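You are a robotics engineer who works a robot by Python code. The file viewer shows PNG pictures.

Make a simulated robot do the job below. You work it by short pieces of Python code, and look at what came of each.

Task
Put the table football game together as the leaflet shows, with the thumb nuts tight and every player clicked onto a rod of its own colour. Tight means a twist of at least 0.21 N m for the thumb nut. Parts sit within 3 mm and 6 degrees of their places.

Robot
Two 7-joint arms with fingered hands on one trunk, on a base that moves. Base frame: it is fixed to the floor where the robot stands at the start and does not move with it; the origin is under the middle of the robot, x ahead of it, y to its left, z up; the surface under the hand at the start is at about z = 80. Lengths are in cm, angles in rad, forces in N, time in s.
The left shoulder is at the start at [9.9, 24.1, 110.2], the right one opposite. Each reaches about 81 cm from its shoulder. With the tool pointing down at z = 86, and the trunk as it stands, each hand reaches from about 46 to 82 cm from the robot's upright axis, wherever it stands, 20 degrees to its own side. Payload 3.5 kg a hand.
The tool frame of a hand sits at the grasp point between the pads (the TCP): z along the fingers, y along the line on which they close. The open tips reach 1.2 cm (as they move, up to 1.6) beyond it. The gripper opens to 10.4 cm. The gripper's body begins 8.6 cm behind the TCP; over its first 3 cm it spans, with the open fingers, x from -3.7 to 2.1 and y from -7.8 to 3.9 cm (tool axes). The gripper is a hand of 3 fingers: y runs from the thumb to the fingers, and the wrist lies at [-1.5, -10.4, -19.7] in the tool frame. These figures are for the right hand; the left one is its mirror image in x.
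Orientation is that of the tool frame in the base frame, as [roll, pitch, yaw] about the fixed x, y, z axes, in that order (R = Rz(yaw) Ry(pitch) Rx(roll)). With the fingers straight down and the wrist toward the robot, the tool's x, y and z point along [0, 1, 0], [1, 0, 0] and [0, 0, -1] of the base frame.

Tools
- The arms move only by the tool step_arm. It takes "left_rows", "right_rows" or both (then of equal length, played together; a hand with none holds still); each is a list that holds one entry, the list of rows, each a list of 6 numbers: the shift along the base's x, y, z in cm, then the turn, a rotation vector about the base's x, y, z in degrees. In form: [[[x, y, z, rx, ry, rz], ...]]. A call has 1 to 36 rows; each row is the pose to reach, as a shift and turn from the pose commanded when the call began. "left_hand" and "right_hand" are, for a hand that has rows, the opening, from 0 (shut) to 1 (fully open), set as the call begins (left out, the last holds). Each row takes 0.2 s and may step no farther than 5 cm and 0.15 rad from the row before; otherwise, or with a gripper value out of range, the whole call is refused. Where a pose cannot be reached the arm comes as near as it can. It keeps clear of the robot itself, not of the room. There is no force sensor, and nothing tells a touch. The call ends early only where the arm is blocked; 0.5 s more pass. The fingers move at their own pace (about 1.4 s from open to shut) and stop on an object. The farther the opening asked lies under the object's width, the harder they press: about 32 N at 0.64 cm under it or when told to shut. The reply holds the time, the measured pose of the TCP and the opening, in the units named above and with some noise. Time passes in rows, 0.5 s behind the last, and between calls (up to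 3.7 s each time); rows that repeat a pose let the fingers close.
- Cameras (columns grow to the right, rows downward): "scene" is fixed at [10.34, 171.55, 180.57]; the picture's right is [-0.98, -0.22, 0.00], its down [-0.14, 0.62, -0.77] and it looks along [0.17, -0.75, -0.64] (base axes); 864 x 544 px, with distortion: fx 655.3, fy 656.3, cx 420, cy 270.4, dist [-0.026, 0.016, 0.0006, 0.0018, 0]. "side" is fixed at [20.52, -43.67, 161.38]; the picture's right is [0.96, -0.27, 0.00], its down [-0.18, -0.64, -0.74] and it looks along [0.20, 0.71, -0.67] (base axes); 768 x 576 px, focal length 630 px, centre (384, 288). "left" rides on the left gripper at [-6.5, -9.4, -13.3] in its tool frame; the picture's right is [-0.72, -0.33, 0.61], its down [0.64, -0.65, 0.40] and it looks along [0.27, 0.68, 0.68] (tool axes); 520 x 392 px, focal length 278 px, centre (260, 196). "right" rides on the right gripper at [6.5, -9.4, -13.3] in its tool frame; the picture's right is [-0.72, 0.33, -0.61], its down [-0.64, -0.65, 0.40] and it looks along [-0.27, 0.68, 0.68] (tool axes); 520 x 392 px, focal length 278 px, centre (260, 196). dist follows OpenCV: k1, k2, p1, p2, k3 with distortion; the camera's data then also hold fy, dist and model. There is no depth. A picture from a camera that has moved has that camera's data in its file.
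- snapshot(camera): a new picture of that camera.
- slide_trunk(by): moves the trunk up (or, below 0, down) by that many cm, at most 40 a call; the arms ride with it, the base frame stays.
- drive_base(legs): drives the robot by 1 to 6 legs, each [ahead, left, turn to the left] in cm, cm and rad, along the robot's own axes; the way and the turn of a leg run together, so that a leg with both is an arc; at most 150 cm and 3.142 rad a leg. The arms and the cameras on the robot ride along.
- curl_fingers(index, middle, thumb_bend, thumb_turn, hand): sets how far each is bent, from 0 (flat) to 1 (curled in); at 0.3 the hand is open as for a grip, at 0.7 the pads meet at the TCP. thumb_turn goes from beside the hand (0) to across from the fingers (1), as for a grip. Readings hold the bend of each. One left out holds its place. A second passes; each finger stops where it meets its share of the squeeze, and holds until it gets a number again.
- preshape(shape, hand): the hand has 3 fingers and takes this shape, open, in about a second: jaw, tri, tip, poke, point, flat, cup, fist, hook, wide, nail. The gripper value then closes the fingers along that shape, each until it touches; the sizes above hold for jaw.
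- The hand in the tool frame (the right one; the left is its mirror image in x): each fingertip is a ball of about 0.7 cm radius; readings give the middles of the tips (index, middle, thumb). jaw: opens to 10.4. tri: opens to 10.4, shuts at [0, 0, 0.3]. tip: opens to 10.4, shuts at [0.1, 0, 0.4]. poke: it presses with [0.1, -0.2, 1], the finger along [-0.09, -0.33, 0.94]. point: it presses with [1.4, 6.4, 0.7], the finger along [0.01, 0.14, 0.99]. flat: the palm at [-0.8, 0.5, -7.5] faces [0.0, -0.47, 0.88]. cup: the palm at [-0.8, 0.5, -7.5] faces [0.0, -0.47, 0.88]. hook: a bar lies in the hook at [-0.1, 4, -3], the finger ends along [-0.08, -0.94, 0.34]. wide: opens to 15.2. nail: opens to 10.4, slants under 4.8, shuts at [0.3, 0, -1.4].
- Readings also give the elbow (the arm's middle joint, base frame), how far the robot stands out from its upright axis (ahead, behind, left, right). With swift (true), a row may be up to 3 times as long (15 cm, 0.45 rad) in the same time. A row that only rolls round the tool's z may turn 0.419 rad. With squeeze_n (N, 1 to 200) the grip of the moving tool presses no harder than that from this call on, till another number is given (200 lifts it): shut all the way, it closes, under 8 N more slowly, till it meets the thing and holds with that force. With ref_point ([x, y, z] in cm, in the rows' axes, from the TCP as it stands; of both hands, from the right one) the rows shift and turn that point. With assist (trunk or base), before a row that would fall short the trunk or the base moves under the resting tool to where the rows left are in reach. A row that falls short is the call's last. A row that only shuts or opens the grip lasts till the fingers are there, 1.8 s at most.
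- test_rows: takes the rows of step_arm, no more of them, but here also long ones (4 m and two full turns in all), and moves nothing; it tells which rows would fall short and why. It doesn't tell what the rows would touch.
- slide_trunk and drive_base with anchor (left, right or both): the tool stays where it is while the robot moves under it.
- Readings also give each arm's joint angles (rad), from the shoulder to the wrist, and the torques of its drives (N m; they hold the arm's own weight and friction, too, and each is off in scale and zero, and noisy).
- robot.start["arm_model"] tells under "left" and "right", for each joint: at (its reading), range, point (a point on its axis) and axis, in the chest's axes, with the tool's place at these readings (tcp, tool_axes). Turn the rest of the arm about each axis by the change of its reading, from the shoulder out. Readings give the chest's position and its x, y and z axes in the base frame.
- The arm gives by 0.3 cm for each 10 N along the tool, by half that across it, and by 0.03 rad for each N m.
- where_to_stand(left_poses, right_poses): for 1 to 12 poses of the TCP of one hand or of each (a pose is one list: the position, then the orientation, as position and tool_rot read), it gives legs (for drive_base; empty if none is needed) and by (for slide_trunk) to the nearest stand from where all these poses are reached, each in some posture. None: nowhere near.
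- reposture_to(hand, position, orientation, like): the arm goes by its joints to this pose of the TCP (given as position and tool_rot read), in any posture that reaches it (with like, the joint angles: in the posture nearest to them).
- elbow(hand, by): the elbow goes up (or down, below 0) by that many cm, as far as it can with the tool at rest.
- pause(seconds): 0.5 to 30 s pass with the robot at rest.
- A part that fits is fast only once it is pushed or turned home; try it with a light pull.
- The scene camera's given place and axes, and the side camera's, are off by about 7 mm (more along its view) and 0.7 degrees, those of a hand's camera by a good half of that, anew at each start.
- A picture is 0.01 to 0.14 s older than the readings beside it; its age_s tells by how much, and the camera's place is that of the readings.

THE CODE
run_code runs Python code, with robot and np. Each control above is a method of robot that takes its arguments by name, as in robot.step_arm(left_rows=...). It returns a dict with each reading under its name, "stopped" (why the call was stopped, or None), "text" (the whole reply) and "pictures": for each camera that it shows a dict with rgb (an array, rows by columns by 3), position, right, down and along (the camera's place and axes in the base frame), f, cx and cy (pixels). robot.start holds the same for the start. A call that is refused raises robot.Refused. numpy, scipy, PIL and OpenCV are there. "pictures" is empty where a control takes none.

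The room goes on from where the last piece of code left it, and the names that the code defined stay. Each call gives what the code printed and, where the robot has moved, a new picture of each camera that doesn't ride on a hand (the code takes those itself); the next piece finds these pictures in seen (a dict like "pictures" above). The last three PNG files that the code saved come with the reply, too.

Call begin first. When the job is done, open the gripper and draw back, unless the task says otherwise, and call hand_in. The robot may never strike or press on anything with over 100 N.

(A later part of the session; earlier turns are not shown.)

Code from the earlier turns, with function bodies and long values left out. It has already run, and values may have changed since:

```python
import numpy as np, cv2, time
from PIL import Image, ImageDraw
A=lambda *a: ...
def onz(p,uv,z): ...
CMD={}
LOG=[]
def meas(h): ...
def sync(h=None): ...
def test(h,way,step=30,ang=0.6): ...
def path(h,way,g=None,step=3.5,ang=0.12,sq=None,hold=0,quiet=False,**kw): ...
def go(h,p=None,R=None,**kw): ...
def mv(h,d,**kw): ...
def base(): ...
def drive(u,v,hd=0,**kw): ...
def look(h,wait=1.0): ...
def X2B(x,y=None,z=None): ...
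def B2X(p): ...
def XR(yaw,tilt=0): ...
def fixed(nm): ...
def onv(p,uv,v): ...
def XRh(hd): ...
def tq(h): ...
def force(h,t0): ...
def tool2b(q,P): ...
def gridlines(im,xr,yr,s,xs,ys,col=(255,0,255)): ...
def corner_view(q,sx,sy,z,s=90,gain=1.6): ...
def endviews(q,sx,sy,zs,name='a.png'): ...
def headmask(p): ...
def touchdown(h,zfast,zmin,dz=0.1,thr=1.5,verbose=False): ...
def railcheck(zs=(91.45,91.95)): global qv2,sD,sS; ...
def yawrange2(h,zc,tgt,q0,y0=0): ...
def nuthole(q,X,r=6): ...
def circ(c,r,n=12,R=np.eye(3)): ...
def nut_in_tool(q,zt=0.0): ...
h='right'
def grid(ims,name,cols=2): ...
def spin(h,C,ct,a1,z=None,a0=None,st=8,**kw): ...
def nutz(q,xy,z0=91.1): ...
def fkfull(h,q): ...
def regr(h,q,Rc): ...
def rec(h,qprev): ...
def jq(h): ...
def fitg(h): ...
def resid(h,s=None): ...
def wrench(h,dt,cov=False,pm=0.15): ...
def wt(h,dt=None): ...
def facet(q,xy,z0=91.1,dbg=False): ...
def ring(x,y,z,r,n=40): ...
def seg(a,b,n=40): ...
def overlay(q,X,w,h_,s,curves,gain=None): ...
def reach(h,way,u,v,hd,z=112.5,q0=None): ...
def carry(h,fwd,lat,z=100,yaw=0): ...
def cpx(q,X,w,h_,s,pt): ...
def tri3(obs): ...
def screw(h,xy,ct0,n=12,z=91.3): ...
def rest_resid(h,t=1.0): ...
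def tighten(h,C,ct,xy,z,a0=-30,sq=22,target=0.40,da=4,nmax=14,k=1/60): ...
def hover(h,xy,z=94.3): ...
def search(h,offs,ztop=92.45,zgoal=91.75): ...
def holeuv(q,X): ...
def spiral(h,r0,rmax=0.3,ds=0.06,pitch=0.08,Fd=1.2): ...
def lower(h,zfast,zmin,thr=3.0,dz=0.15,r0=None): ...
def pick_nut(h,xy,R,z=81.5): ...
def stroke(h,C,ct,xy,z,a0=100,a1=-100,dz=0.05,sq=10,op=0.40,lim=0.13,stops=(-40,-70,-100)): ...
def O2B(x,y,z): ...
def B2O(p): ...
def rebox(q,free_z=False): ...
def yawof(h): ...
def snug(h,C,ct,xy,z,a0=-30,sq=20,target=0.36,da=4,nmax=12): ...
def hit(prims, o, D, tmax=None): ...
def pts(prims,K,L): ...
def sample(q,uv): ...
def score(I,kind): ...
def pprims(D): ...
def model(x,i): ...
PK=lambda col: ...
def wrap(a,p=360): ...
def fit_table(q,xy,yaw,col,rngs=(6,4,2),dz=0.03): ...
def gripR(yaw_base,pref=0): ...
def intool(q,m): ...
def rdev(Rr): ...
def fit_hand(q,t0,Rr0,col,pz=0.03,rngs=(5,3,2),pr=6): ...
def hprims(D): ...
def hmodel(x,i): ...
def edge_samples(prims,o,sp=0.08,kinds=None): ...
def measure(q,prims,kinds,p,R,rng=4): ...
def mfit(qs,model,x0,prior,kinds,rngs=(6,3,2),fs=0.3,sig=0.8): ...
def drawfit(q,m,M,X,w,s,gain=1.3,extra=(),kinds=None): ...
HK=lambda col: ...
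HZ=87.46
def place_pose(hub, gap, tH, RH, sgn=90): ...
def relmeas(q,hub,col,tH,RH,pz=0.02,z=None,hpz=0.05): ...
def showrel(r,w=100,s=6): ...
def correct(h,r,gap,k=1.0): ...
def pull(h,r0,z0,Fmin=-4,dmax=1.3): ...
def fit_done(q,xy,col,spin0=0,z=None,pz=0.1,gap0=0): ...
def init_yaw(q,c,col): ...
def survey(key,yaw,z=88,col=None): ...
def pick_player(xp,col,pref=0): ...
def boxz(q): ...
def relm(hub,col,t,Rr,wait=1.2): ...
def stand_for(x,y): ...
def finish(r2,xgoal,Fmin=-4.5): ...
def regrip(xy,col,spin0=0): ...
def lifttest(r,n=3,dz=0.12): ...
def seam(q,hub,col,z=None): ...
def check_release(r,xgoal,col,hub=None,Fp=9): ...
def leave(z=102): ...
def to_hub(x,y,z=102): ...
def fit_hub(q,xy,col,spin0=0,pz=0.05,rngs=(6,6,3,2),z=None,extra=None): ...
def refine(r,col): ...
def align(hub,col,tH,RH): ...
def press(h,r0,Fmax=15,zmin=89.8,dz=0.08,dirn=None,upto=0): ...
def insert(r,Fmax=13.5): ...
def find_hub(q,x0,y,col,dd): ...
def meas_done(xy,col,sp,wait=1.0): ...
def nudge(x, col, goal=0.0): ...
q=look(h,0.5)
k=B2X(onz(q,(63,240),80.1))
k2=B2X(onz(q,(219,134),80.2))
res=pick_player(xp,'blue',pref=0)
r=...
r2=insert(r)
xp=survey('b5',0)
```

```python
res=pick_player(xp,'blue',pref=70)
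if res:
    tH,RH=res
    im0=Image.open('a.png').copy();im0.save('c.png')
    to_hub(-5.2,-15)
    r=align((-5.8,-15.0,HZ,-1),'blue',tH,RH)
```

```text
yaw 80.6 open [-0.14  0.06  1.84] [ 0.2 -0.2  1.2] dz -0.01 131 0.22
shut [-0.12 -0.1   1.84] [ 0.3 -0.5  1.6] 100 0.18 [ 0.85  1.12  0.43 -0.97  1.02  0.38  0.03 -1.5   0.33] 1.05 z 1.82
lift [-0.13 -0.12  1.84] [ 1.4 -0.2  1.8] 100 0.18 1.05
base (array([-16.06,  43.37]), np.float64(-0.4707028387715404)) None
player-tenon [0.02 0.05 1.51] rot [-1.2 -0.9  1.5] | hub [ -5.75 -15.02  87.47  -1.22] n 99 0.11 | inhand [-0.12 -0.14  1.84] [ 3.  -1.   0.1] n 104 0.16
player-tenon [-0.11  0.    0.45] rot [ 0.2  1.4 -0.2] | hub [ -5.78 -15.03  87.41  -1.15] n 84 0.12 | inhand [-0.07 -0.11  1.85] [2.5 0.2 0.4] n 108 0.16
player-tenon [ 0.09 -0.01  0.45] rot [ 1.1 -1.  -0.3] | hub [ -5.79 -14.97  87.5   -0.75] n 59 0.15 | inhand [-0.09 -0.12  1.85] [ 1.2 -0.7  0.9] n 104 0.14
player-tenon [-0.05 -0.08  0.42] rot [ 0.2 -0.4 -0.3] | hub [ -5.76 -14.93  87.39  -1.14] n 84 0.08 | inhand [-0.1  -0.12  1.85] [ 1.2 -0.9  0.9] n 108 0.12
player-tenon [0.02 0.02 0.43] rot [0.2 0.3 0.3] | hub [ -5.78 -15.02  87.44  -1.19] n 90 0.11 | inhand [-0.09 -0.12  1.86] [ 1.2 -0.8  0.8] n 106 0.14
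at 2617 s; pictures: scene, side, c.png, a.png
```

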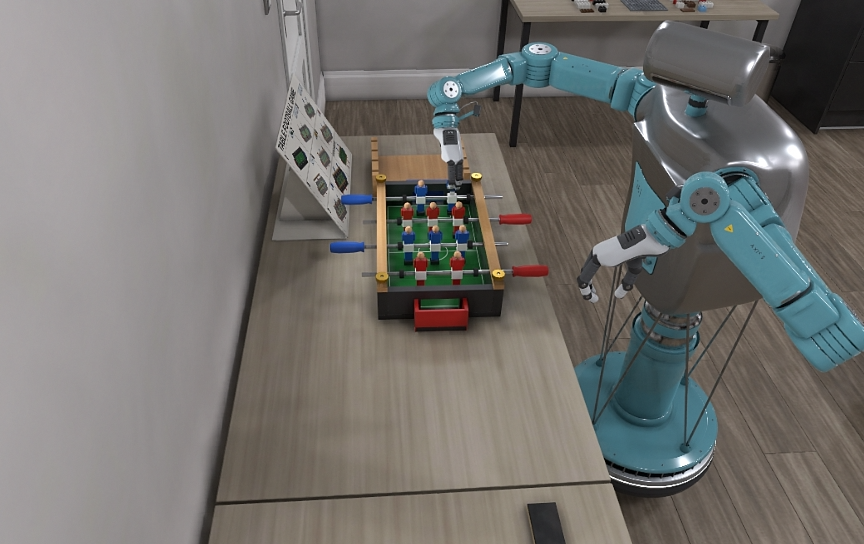

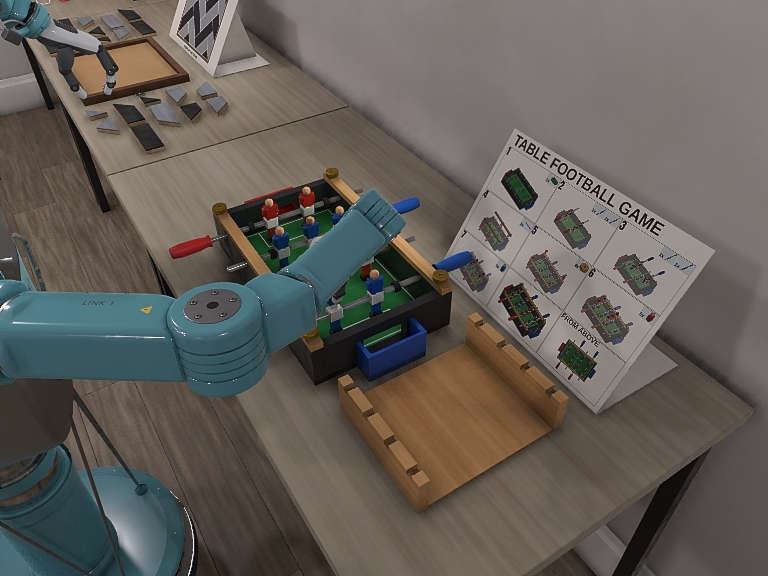

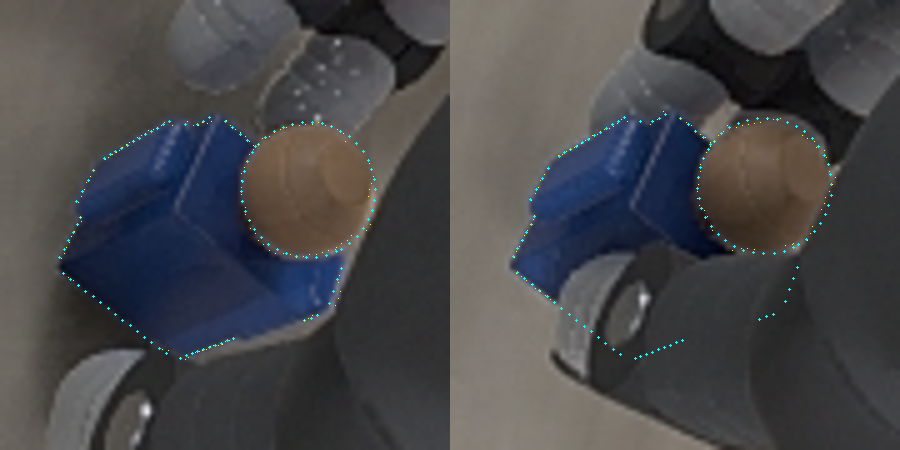

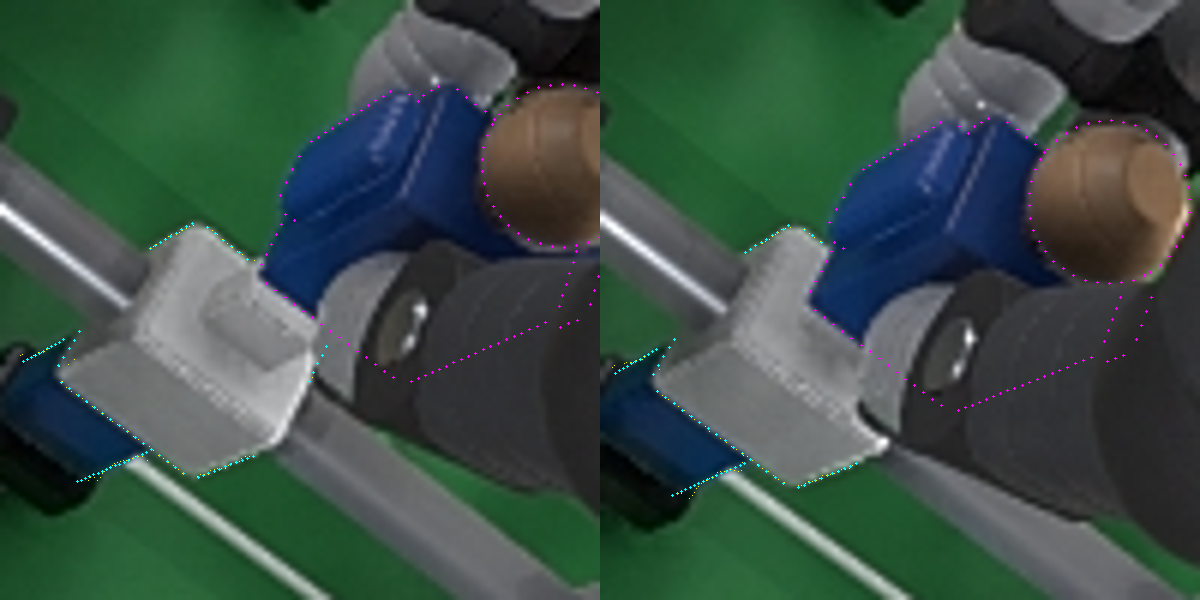

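```python
import inspect
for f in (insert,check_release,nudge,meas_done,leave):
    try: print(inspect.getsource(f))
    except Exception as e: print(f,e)
print({k:(v if np.size(v)<8 else '...') for k,v in r.items() if k not in('pic','img')} if isinstance(r,dict) else r)
```

```text
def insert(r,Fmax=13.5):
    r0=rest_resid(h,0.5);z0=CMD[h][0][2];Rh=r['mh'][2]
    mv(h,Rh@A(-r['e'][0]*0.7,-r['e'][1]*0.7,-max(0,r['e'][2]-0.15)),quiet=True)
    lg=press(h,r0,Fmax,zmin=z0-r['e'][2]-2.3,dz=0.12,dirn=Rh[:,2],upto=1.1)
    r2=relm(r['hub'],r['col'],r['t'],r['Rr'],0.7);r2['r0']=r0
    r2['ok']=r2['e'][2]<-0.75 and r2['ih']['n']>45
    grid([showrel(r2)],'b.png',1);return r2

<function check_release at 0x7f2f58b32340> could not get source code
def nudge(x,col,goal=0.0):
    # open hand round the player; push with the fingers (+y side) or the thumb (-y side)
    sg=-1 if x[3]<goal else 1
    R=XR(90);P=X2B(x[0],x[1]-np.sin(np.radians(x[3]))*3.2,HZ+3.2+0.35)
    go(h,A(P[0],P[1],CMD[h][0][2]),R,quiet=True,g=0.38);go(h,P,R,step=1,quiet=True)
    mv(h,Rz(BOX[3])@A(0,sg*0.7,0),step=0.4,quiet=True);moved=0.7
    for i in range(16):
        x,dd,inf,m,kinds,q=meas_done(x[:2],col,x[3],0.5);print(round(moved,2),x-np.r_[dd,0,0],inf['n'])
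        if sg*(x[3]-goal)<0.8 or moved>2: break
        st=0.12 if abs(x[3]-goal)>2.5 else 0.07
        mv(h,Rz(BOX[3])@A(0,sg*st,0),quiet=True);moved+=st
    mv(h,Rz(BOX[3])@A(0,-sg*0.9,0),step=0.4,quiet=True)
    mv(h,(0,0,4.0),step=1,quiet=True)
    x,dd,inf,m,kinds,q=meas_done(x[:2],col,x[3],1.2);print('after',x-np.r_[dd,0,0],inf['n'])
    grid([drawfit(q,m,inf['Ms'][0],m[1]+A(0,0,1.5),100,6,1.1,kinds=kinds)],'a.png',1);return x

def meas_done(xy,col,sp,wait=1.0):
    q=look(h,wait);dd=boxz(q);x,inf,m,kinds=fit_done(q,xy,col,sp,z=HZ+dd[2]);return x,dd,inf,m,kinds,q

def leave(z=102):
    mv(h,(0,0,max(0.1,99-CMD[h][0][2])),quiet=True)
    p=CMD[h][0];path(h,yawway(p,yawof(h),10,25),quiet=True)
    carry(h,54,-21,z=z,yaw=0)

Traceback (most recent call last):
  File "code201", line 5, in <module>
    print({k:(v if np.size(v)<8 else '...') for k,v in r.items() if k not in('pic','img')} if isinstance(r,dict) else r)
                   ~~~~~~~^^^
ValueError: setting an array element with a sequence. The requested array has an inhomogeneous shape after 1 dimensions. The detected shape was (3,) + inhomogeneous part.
at 2617 s; pictures: none, as the robot has not moved
```

```python
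print(r['e'])
r2=insert(r); print(r2['ok'], r2['e'])
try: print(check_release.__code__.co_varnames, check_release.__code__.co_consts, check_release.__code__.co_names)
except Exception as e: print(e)
```

```text
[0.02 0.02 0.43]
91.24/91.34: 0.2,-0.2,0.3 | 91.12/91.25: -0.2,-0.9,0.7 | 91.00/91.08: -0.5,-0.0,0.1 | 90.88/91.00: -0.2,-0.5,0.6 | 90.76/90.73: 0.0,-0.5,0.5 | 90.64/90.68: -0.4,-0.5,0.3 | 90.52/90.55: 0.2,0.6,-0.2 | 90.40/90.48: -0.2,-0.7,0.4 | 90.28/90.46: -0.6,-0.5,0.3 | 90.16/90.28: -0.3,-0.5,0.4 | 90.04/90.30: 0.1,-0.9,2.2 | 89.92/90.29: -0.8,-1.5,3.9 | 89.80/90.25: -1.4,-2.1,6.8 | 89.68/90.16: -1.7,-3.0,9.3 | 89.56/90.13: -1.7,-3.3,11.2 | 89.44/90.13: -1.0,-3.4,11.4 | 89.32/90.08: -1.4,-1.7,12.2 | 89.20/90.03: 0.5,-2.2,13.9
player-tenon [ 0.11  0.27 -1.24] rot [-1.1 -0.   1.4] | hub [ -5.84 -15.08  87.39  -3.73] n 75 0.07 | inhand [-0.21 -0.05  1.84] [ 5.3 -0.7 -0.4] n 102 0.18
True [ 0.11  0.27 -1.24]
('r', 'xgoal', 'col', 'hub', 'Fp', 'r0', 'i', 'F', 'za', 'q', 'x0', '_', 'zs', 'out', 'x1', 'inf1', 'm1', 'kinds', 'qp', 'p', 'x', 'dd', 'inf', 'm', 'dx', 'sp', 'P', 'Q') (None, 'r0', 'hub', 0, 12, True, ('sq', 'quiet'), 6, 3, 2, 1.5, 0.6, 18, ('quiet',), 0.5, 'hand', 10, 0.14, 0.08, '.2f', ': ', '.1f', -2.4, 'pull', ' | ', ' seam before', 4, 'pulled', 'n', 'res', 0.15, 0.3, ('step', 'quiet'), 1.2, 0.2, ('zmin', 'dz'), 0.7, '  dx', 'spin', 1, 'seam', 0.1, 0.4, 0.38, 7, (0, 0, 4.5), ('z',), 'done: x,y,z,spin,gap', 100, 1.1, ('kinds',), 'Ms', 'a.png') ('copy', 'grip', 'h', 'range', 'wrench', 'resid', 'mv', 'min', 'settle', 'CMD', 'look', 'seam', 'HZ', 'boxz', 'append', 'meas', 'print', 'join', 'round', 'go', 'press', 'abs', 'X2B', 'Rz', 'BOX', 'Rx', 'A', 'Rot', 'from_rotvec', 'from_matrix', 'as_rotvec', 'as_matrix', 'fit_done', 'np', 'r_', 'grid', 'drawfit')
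at 2628 s; pictures: scene, side, b.png
```

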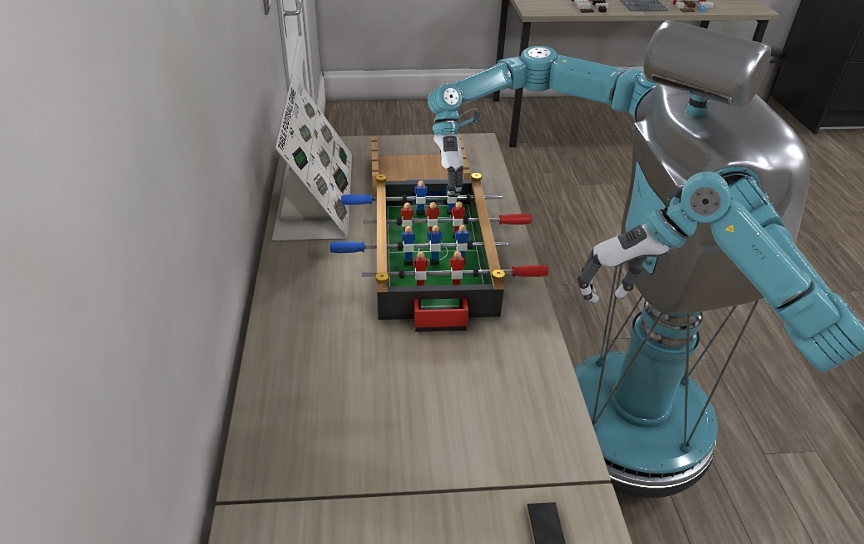

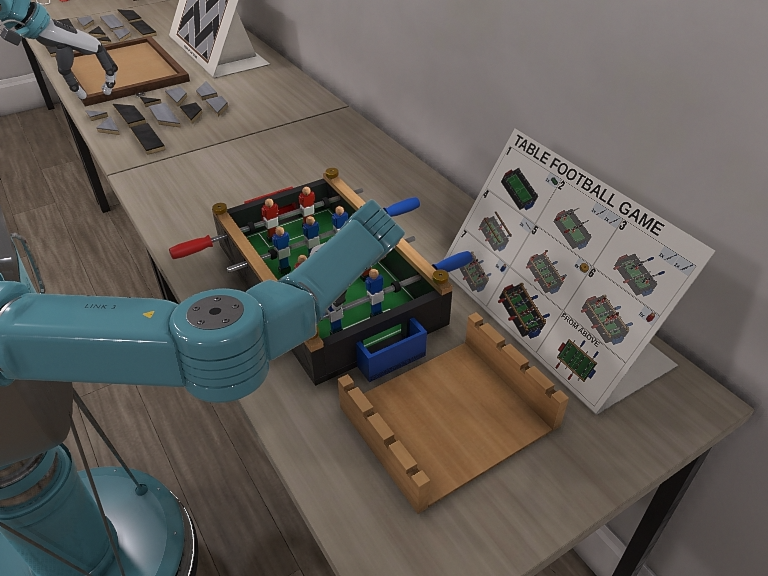

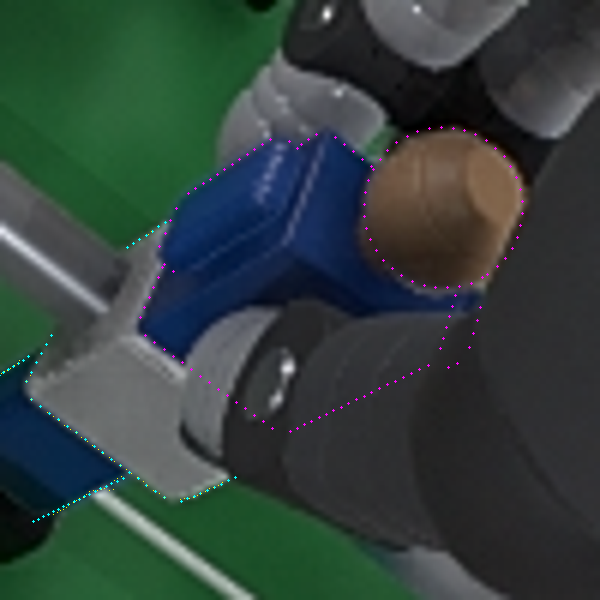

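```python
q0s=fixed('side');q0c=fixed('scene')
x=check_release(r2,-4.1,'blue'); print(x)
```

```text
pull 0.29: -0.5 | 0.28: -0.7 | 0.36: -3.2  seam before 0.05 pulled 0.21 151 0.22
89.75/90.23: 1.3,-1.1,5.2 | 89.55/90.15: -0.8,-1.2,7.0 | 89.35/90.06: -1.5,-1.4,10.4
  dx 1.61 spin -4.8 seam 0.05
  dx -0.02 spin -0.7 seam 0.03
done: x,y,z,spin,gap [ -4.1  -14.93  87.44  -6.76   0.07] 214 0.19
[ -4.18 -15.1   87.48  -6.76   0.07]
at 2644 s; pictures: scene, side, a.png
```

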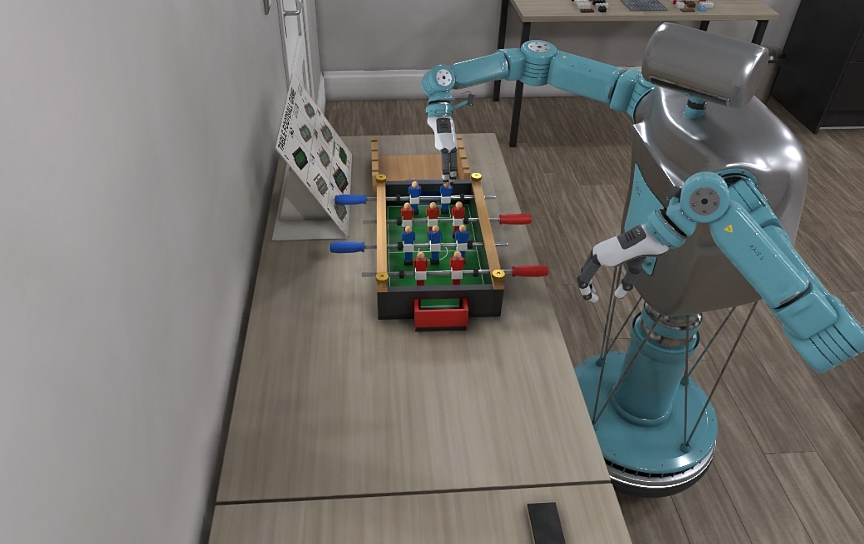

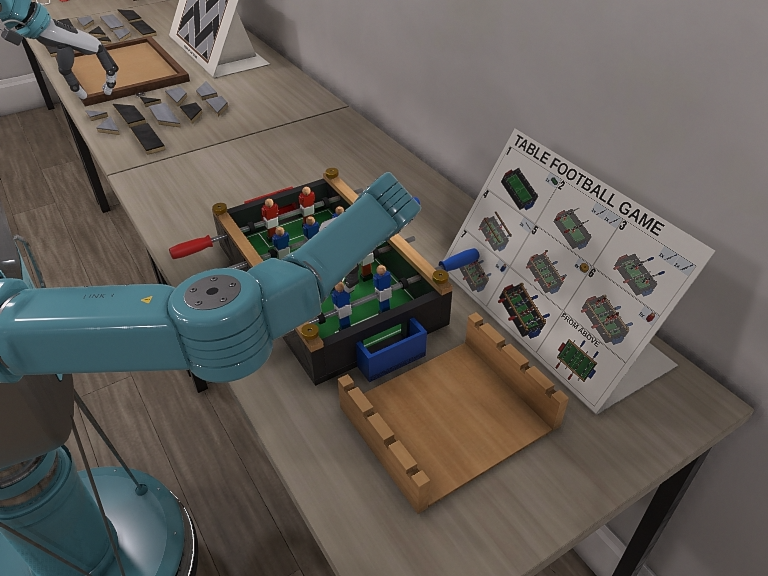

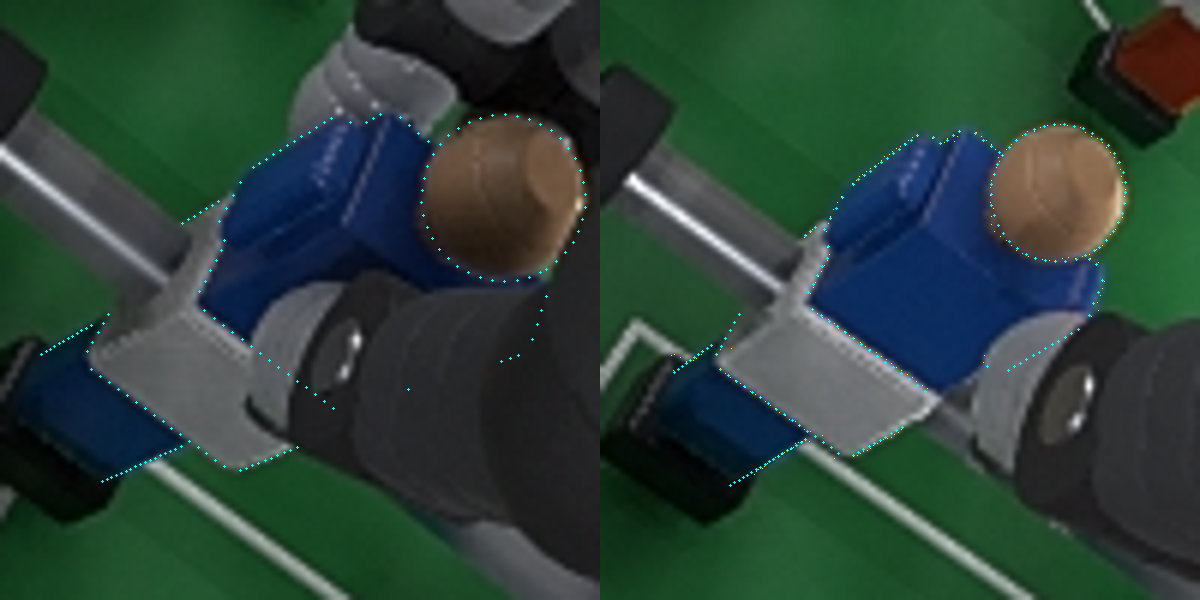

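```python
x=nudge(x,'blue'); print(x)
```

```text
0.7 [ -4.07 -14.92  87.37  -6.98   0.05] 229
0.82 [ -4.08 -14.91  87.36  -6.96   0.05] 232
0.94 [ -4.07 -14.91  87.36  -6.87   0.06] 226
1.06 [ -4.07 -14.89  87.35  -7.03   0.05] 226
1.18 [ -4.06 -14.9   87.36  -6.56   0.04] 234
1.3 [ -4.08 -14.9   87.34  -4.98   0.05] 232
1.42 [ -4.09 -14.92  87.35  -2.91   0.06] 235
1.54 [ -4.07 -14.93  87.35  -1.45   0.05] 233
1.61 [ -4.09 -14.96  87.37   1.37   0.05] 203
after [ -4.1  -15.02  87.42   1.59   0.1 ] 198
[ -4.2  -15.15  87.42   1.59   0.1 ]
at 2659 s; pictures: scene, side, a.png
```

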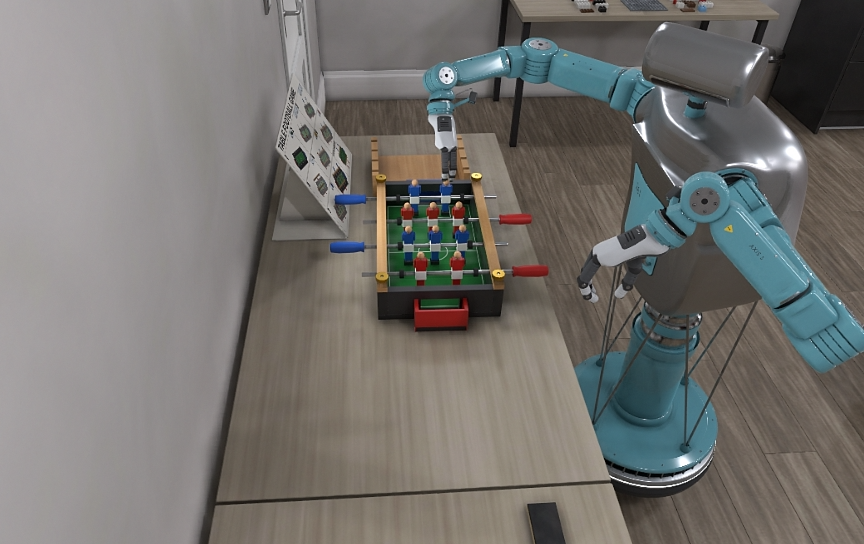

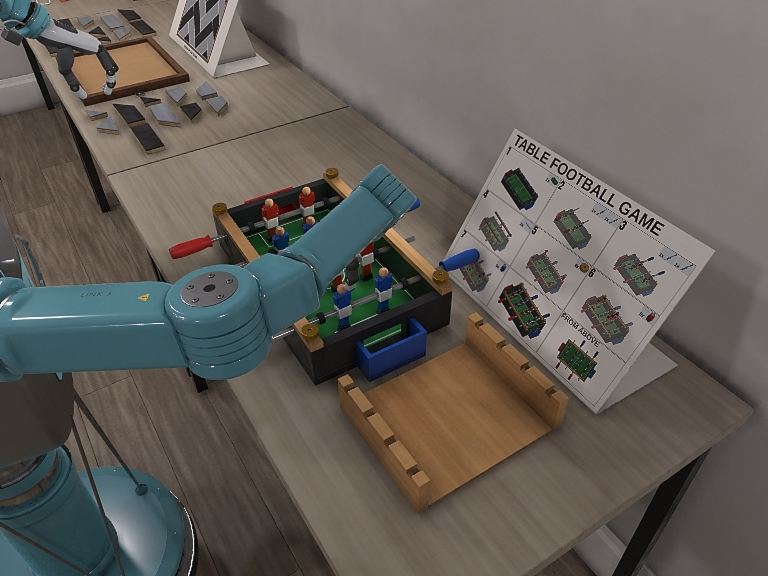

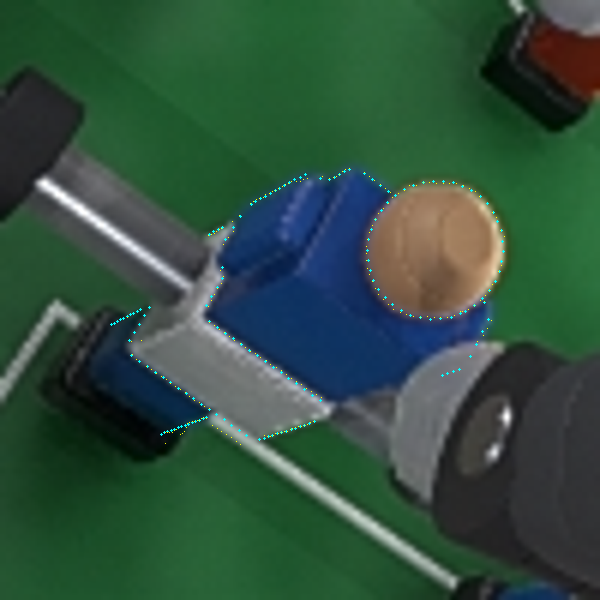

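```python
print(CMD[h][0], yawof(h))
mv(h,(0,0,99-CMD[h][0][2]),step=1.5,quiet=True)
q=look(h,1.0)
q1s=fixed('side')
import cv2
def shift(a,b,box):
    x0,y0,x1,y1=box
    f=lambda im: cv2.cvtColor(im[y0:y1,x0:x1],cv2.COLOR_RGB2GRAY).astype(np.float32)
    return cv2.phaseCorrelate(f(a['rgb']),f(b['rgb']))
print('leaflet',shift(q0s,q1s,(490,140,700,380)))
from PIL import Image
Image.fromarray(q['rgb']).resize((1040,784),Image.BICUBIC).save('a.png')
```

```text
[33.87 32.73 95.01] 90.0
leaflet ((0.015897303352687686, 0.0005241582224471131), 0.9814000567168365)
at 2661 s; pictures: scene, side, a.png
```

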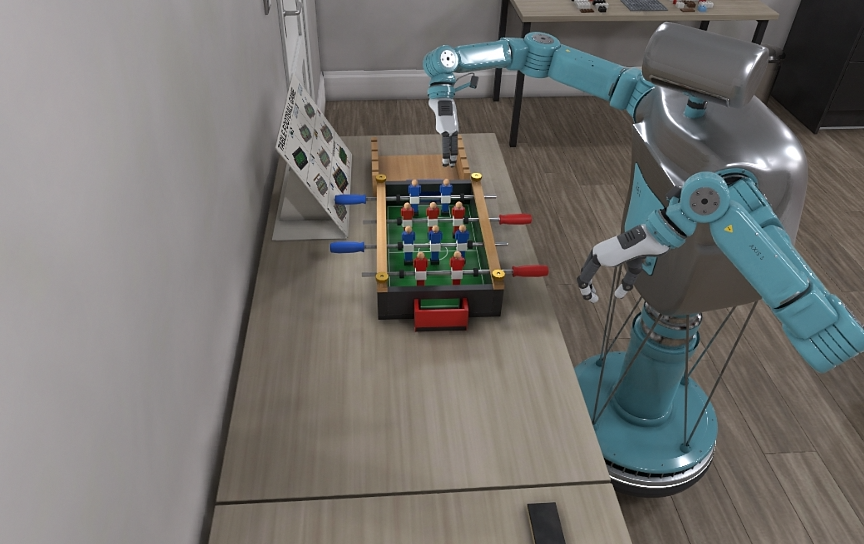

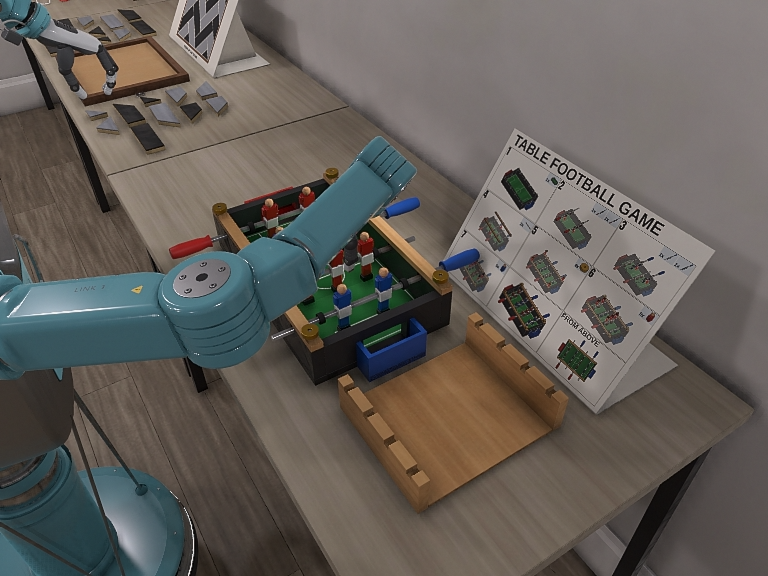

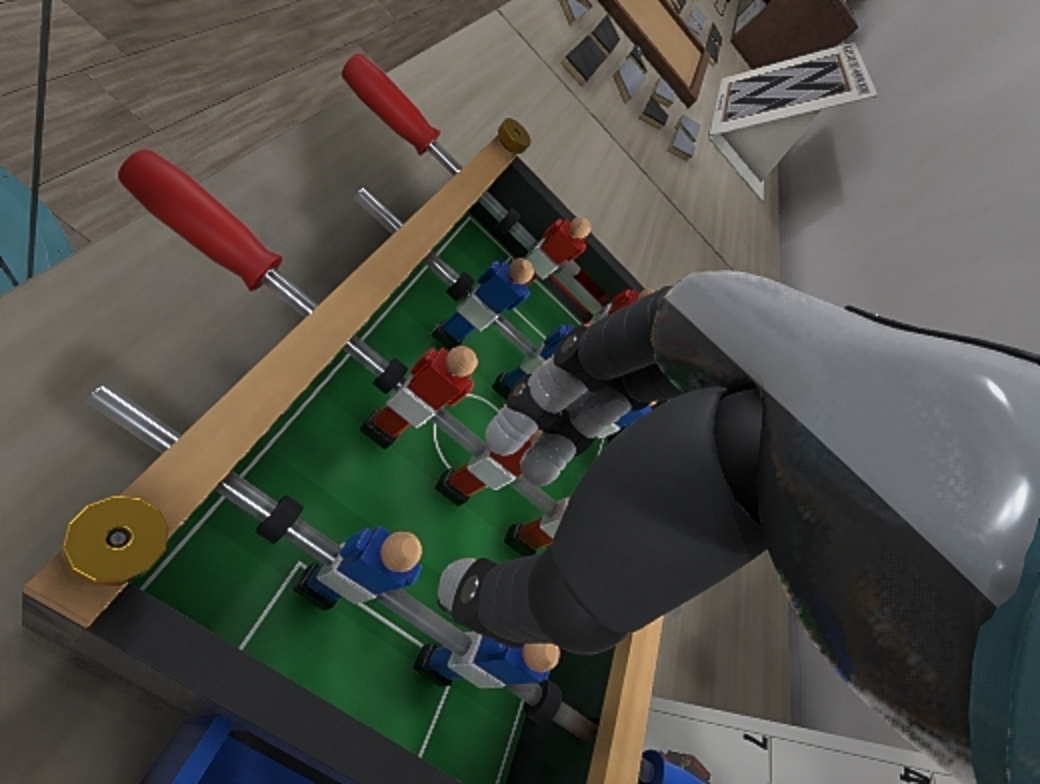

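```python
PL={'b2n':((-4.1,-15),'blue'),'b2f':((3.9,-15),'blue'),'r3n':((-6.28,-5),'red'),'r3m':((-0.1,-5),'red'),'r3f':((6.08,-5),'red'),
    'b3n':((-6.18,5),'blue'),'b3m':((0,5),'blue'),'b3f':((6.18,5),'blue'),'r2n':((-4.1,15),'red'),'r2f':((3.9,15),'red')}
RES={};IMS={}
def survey(names,z=97.5):
    for n in names:
        xy,col=PL[n]
        P=X2B(xy[0]+2.2,xy[1]+0.5,z)
        go(h,P,XR(90),step=2.5,quiet=True)
        x,dd,inf,m,kinds,q=meas_done(xy,col,0,1.2)
        RES[n]=x-np.r_[dd,0,0];print(n,RES[n].round(2),inf['n'],round(inf['res'],2))
        IMS[n]=drawfit(q,m,inf['Ms'][0],m[1]+A(0,0,1.5),90,4,1.1,kinds=kinds)
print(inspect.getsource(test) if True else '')
survey(['b2n','b2f','r3f','r3m','r3n'])
grid([IMS[n] for n in ['b2n','b2f','r3f','r3m','r3n']],'a.png',3)
```

```text
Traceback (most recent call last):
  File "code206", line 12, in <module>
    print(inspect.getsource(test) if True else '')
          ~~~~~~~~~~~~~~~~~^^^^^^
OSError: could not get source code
at 2661 s; pictures: none, as the robot has not moved
```

```python
survey(['b2n','b2f','r3f','r3m','r3n'])
grid([IMS[n] for n in ['b2n','b2f','r3f','r3m','r3n']],'a.png',3)
print(base())
```

```text
b2n [ -4.13 -15.02  87.47   1.66   0.15] 206 0.18
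b2f [  3.85 -15.02  87.4    1.37   0.09] 220 0.15
r3f [ 6.13 -4.95 87.46  0.19  0.16] 162 0.14
r3m [-0.03 -4.9  87.39 -0.61  0.11] 163 0.27
r3n [-6.23 -4.91 87.4  -0.63  0.13] 155 0.21
(array([-16.11,  43.54]), np.float64(-0.4707028387715404))
at 2671 s; pictures: scene, side, a.png
```

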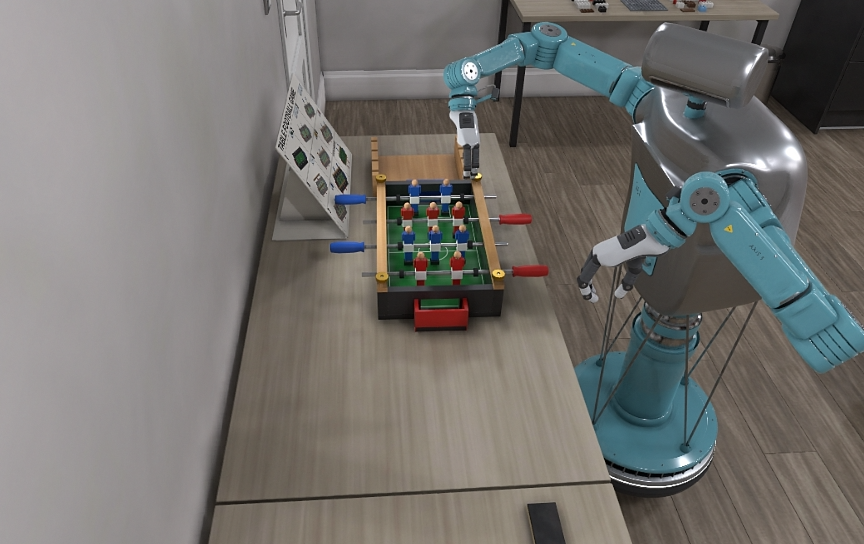

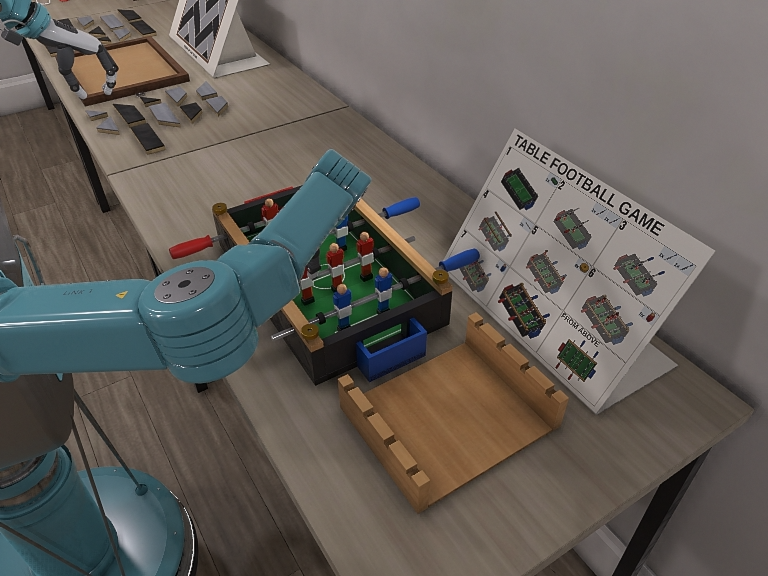

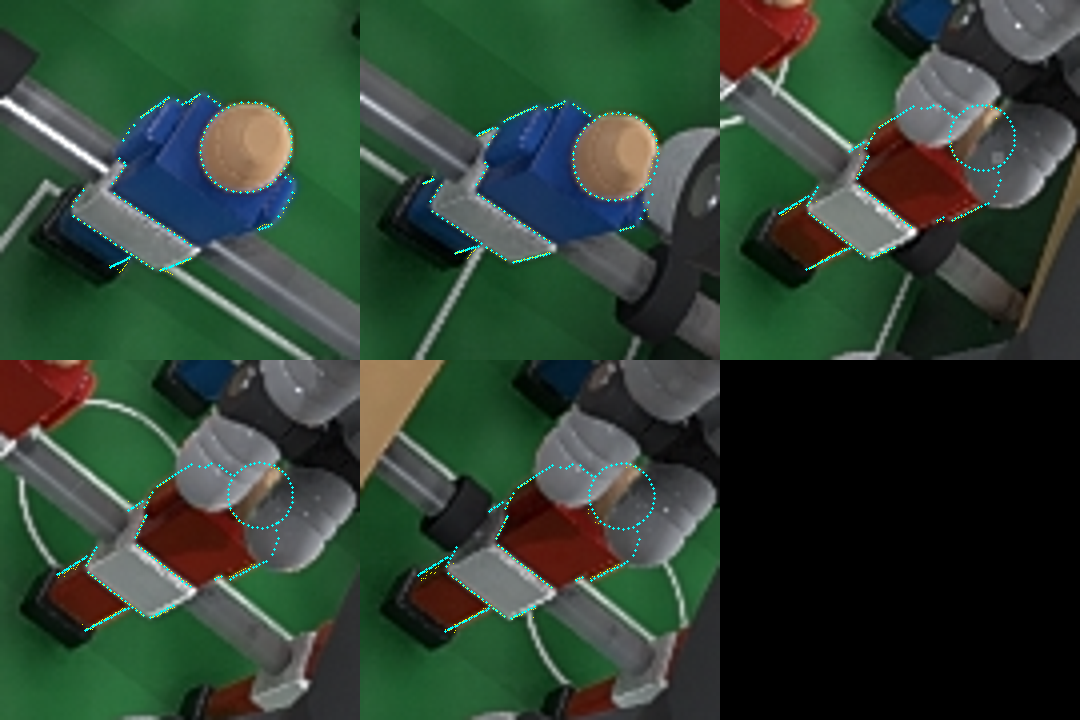

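```python
print(CMD[h][0],B2X(CMD[h][0]),yawof(h))
rr=robot.pause(seconds=0.5);print(rr['text'][:1500])
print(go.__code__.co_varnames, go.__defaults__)
```

```text
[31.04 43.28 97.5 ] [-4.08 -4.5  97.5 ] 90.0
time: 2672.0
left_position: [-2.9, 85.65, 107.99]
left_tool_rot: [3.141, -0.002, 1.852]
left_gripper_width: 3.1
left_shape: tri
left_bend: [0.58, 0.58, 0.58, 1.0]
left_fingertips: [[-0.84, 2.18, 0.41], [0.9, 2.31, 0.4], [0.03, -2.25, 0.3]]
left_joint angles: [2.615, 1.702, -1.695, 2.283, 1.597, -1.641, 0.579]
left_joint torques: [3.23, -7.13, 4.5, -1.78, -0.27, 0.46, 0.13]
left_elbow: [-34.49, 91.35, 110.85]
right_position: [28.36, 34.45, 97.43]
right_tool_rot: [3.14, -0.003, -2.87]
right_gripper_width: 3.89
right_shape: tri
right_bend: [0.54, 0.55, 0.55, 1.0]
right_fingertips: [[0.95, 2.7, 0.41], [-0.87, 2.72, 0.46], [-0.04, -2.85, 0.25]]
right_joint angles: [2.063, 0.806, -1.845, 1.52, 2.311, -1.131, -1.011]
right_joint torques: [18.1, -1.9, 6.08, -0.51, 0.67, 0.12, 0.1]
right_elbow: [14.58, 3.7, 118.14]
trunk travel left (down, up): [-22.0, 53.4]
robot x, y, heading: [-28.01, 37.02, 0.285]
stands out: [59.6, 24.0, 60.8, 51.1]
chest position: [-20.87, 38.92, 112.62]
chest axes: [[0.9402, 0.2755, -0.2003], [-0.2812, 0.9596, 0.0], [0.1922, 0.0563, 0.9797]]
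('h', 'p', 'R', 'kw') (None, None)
at 2672 s; pictures: scene, side
```

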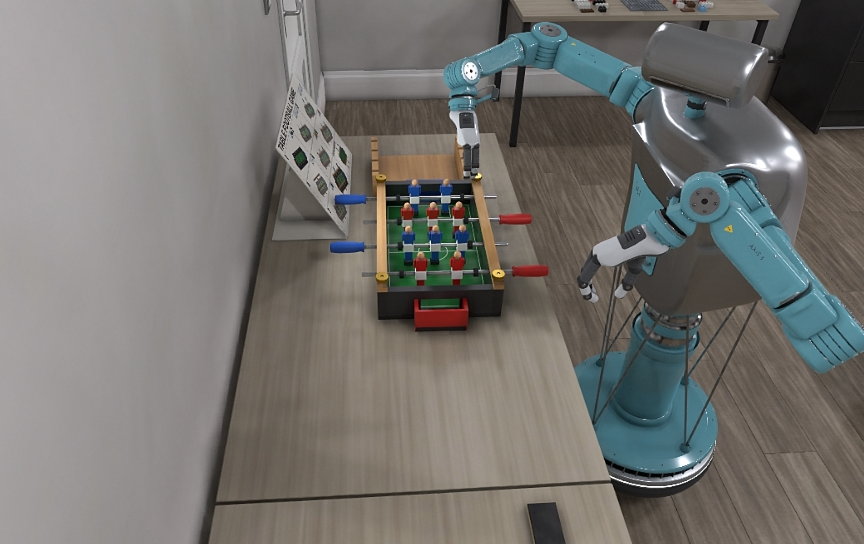

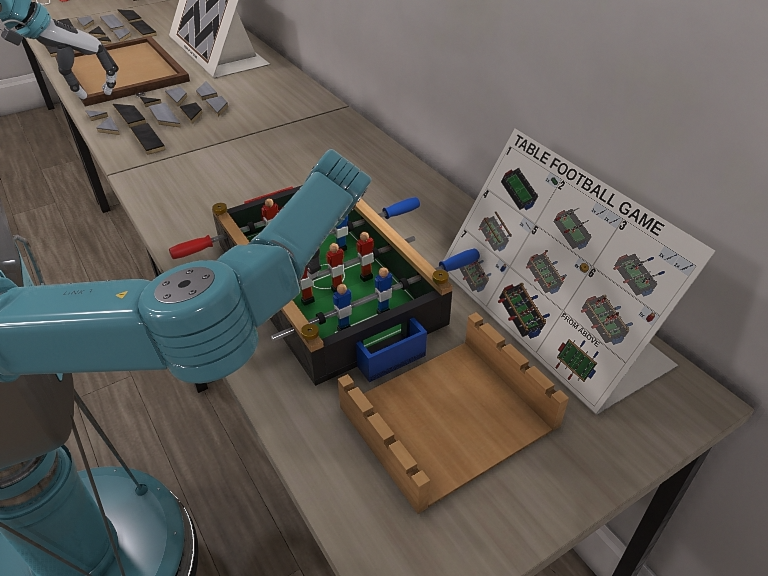

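```python
print(type(CMD[h]),meas(h))
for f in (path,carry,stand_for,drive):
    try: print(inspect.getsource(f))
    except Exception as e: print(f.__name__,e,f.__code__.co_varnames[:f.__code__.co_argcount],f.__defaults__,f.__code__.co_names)
```

```text
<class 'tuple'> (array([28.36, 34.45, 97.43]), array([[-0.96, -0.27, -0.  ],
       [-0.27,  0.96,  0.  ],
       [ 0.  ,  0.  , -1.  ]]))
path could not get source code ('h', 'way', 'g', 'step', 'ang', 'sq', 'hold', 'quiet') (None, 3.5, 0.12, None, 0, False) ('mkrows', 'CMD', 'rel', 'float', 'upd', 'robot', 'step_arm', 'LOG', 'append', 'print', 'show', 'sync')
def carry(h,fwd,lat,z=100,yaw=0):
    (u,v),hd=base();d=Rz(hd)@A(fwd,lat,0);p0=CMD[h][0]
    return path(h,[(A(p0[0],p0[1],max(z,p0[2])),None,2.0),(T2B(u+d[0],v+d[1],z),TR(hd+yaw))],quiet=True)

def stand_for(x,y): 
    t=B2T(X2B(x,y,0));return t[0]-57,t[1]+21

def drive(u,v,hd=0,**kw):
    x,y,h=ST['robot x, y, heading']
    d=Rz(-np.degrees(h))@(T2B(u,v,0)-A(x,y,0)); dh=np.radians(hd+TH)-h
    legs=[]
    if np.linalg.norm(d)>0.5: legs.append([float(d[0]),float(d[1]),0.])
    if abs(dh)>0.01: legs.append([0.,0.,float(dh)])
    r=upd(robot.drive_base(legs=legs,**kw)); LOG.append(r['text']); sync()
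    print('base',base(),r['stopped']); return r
at 2672 s; pictures: none, as the robot has not moved
```

```python
print([l[:200] for l in LOG[-12:] if 'short' in l or 'reach' in l][-3:])
sync();print(CMD[h][0])
mv(h,(0,0,100-CMD[h][0][2]),quiet=True)
print(stand_for(2,10),stand_for(-5.8,-15))
u,v=stand_for(3,10)
drive(min(u,-5),v,0)
print(B2X(meas(h)[0]),B2X(CMD[h][0]))
def survey(names,z=97.5):
    for n in names:
        xy,col=PL[n]
        P=X2B(xy[0]+1.5,xy[1]+0.5,z)
        go(h,P,XR(90),step=2.5,quiet=True)
        x,dd,inf,m,kinds,q=meas_done(xy,col,0,1.2)
        e=np.linalg.norm(meas(h)[0]-P)
        RES[n]=x-np.r_[dd,0,0];print(n,RES[n].round(2),inf['n'],round(inf['res'],2),'pose err',round(e,2))
        if e>0.6: sync()
        IMS[n]=drawfit(q,m,inf['Ms'][0],m[1]+A(0,0,1.5),90,4,1.1,kinds=kinds)
```

```text
['time: 2663.8\nleft_position: [-2.89, 85.67, 107.98]\nleft_tool_rot: [-3.14, -0.002, 1.852]\nleft_gripper_width: 3.1\nleft_shape: tri\nleft_bend: [0.58, 0.58, 0.58, 1.0]\nleft_fingertips: [[-0.84, 2.18, 0.41', 'time: 2665.7\nleft_position: [-2.89, 85.63, 108.01]\nleft_tool_rot: [3.141, -0.002, 1.852]\nleft_gripper_width: 3.1\nleft_shape: tri\nleft_bend: [0.58, 0.58, 0.58, 1.0]\nleft_fingertips: [[-0.84, 2.18, 0.41']
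[28.36 34.45 97.43]
(np.float64(-8.362602606278429), np.float64(67.82233276263578)) (np.float64(-16.72986794491505), np.float64(43.006433207051444))
base (array([-6.91, 67.35]), np.float64(-0.5852943977977034)) None
[ -0.51  11.93 100.17] [ -0.51  11.93 100.17]
at 2675 s; pictures: scene, side
```

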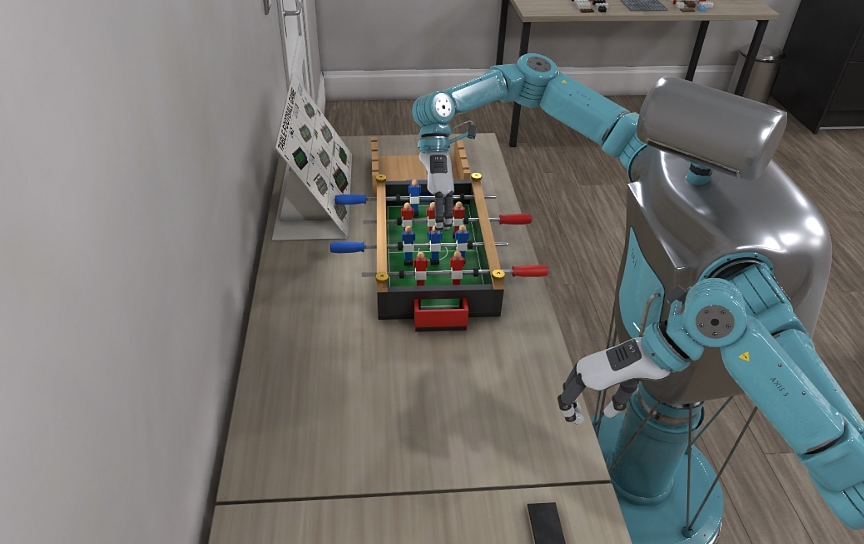

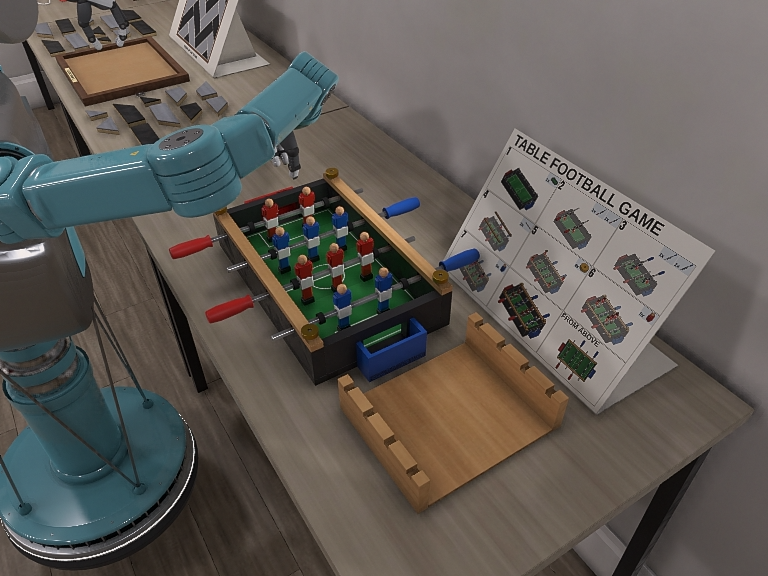

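```python
names=['r2n','r2f','b3f','b3m','b3n']
survey(names,z=96.5)
mv(h,(0,0,100-CMD[h][0][2]),quiet=True)
grid([IMS[n] for n in names],'a.png',3)
```

```text
r2n [-4.1  14.97 87.46  7.88  0.17] 184 0.1 pose err 0.16
r2f [ 3.85 14.93 87.47  7.9   0.19] 183 0.12 pose err 0.11
b3f [ 6.18  4.91 87.46  3.26  0.11] 208 0.13 pose err 0.1
b3m [ 0.    4.91 87.48  3.13  0.09] 209 0.13 pose err 0.17
b3n [-6.19  4.93 87.47  3.19  0.1 ] 207 0.12 pose err 0.24
at 2688 s; pictures: scene, side, a.png
```

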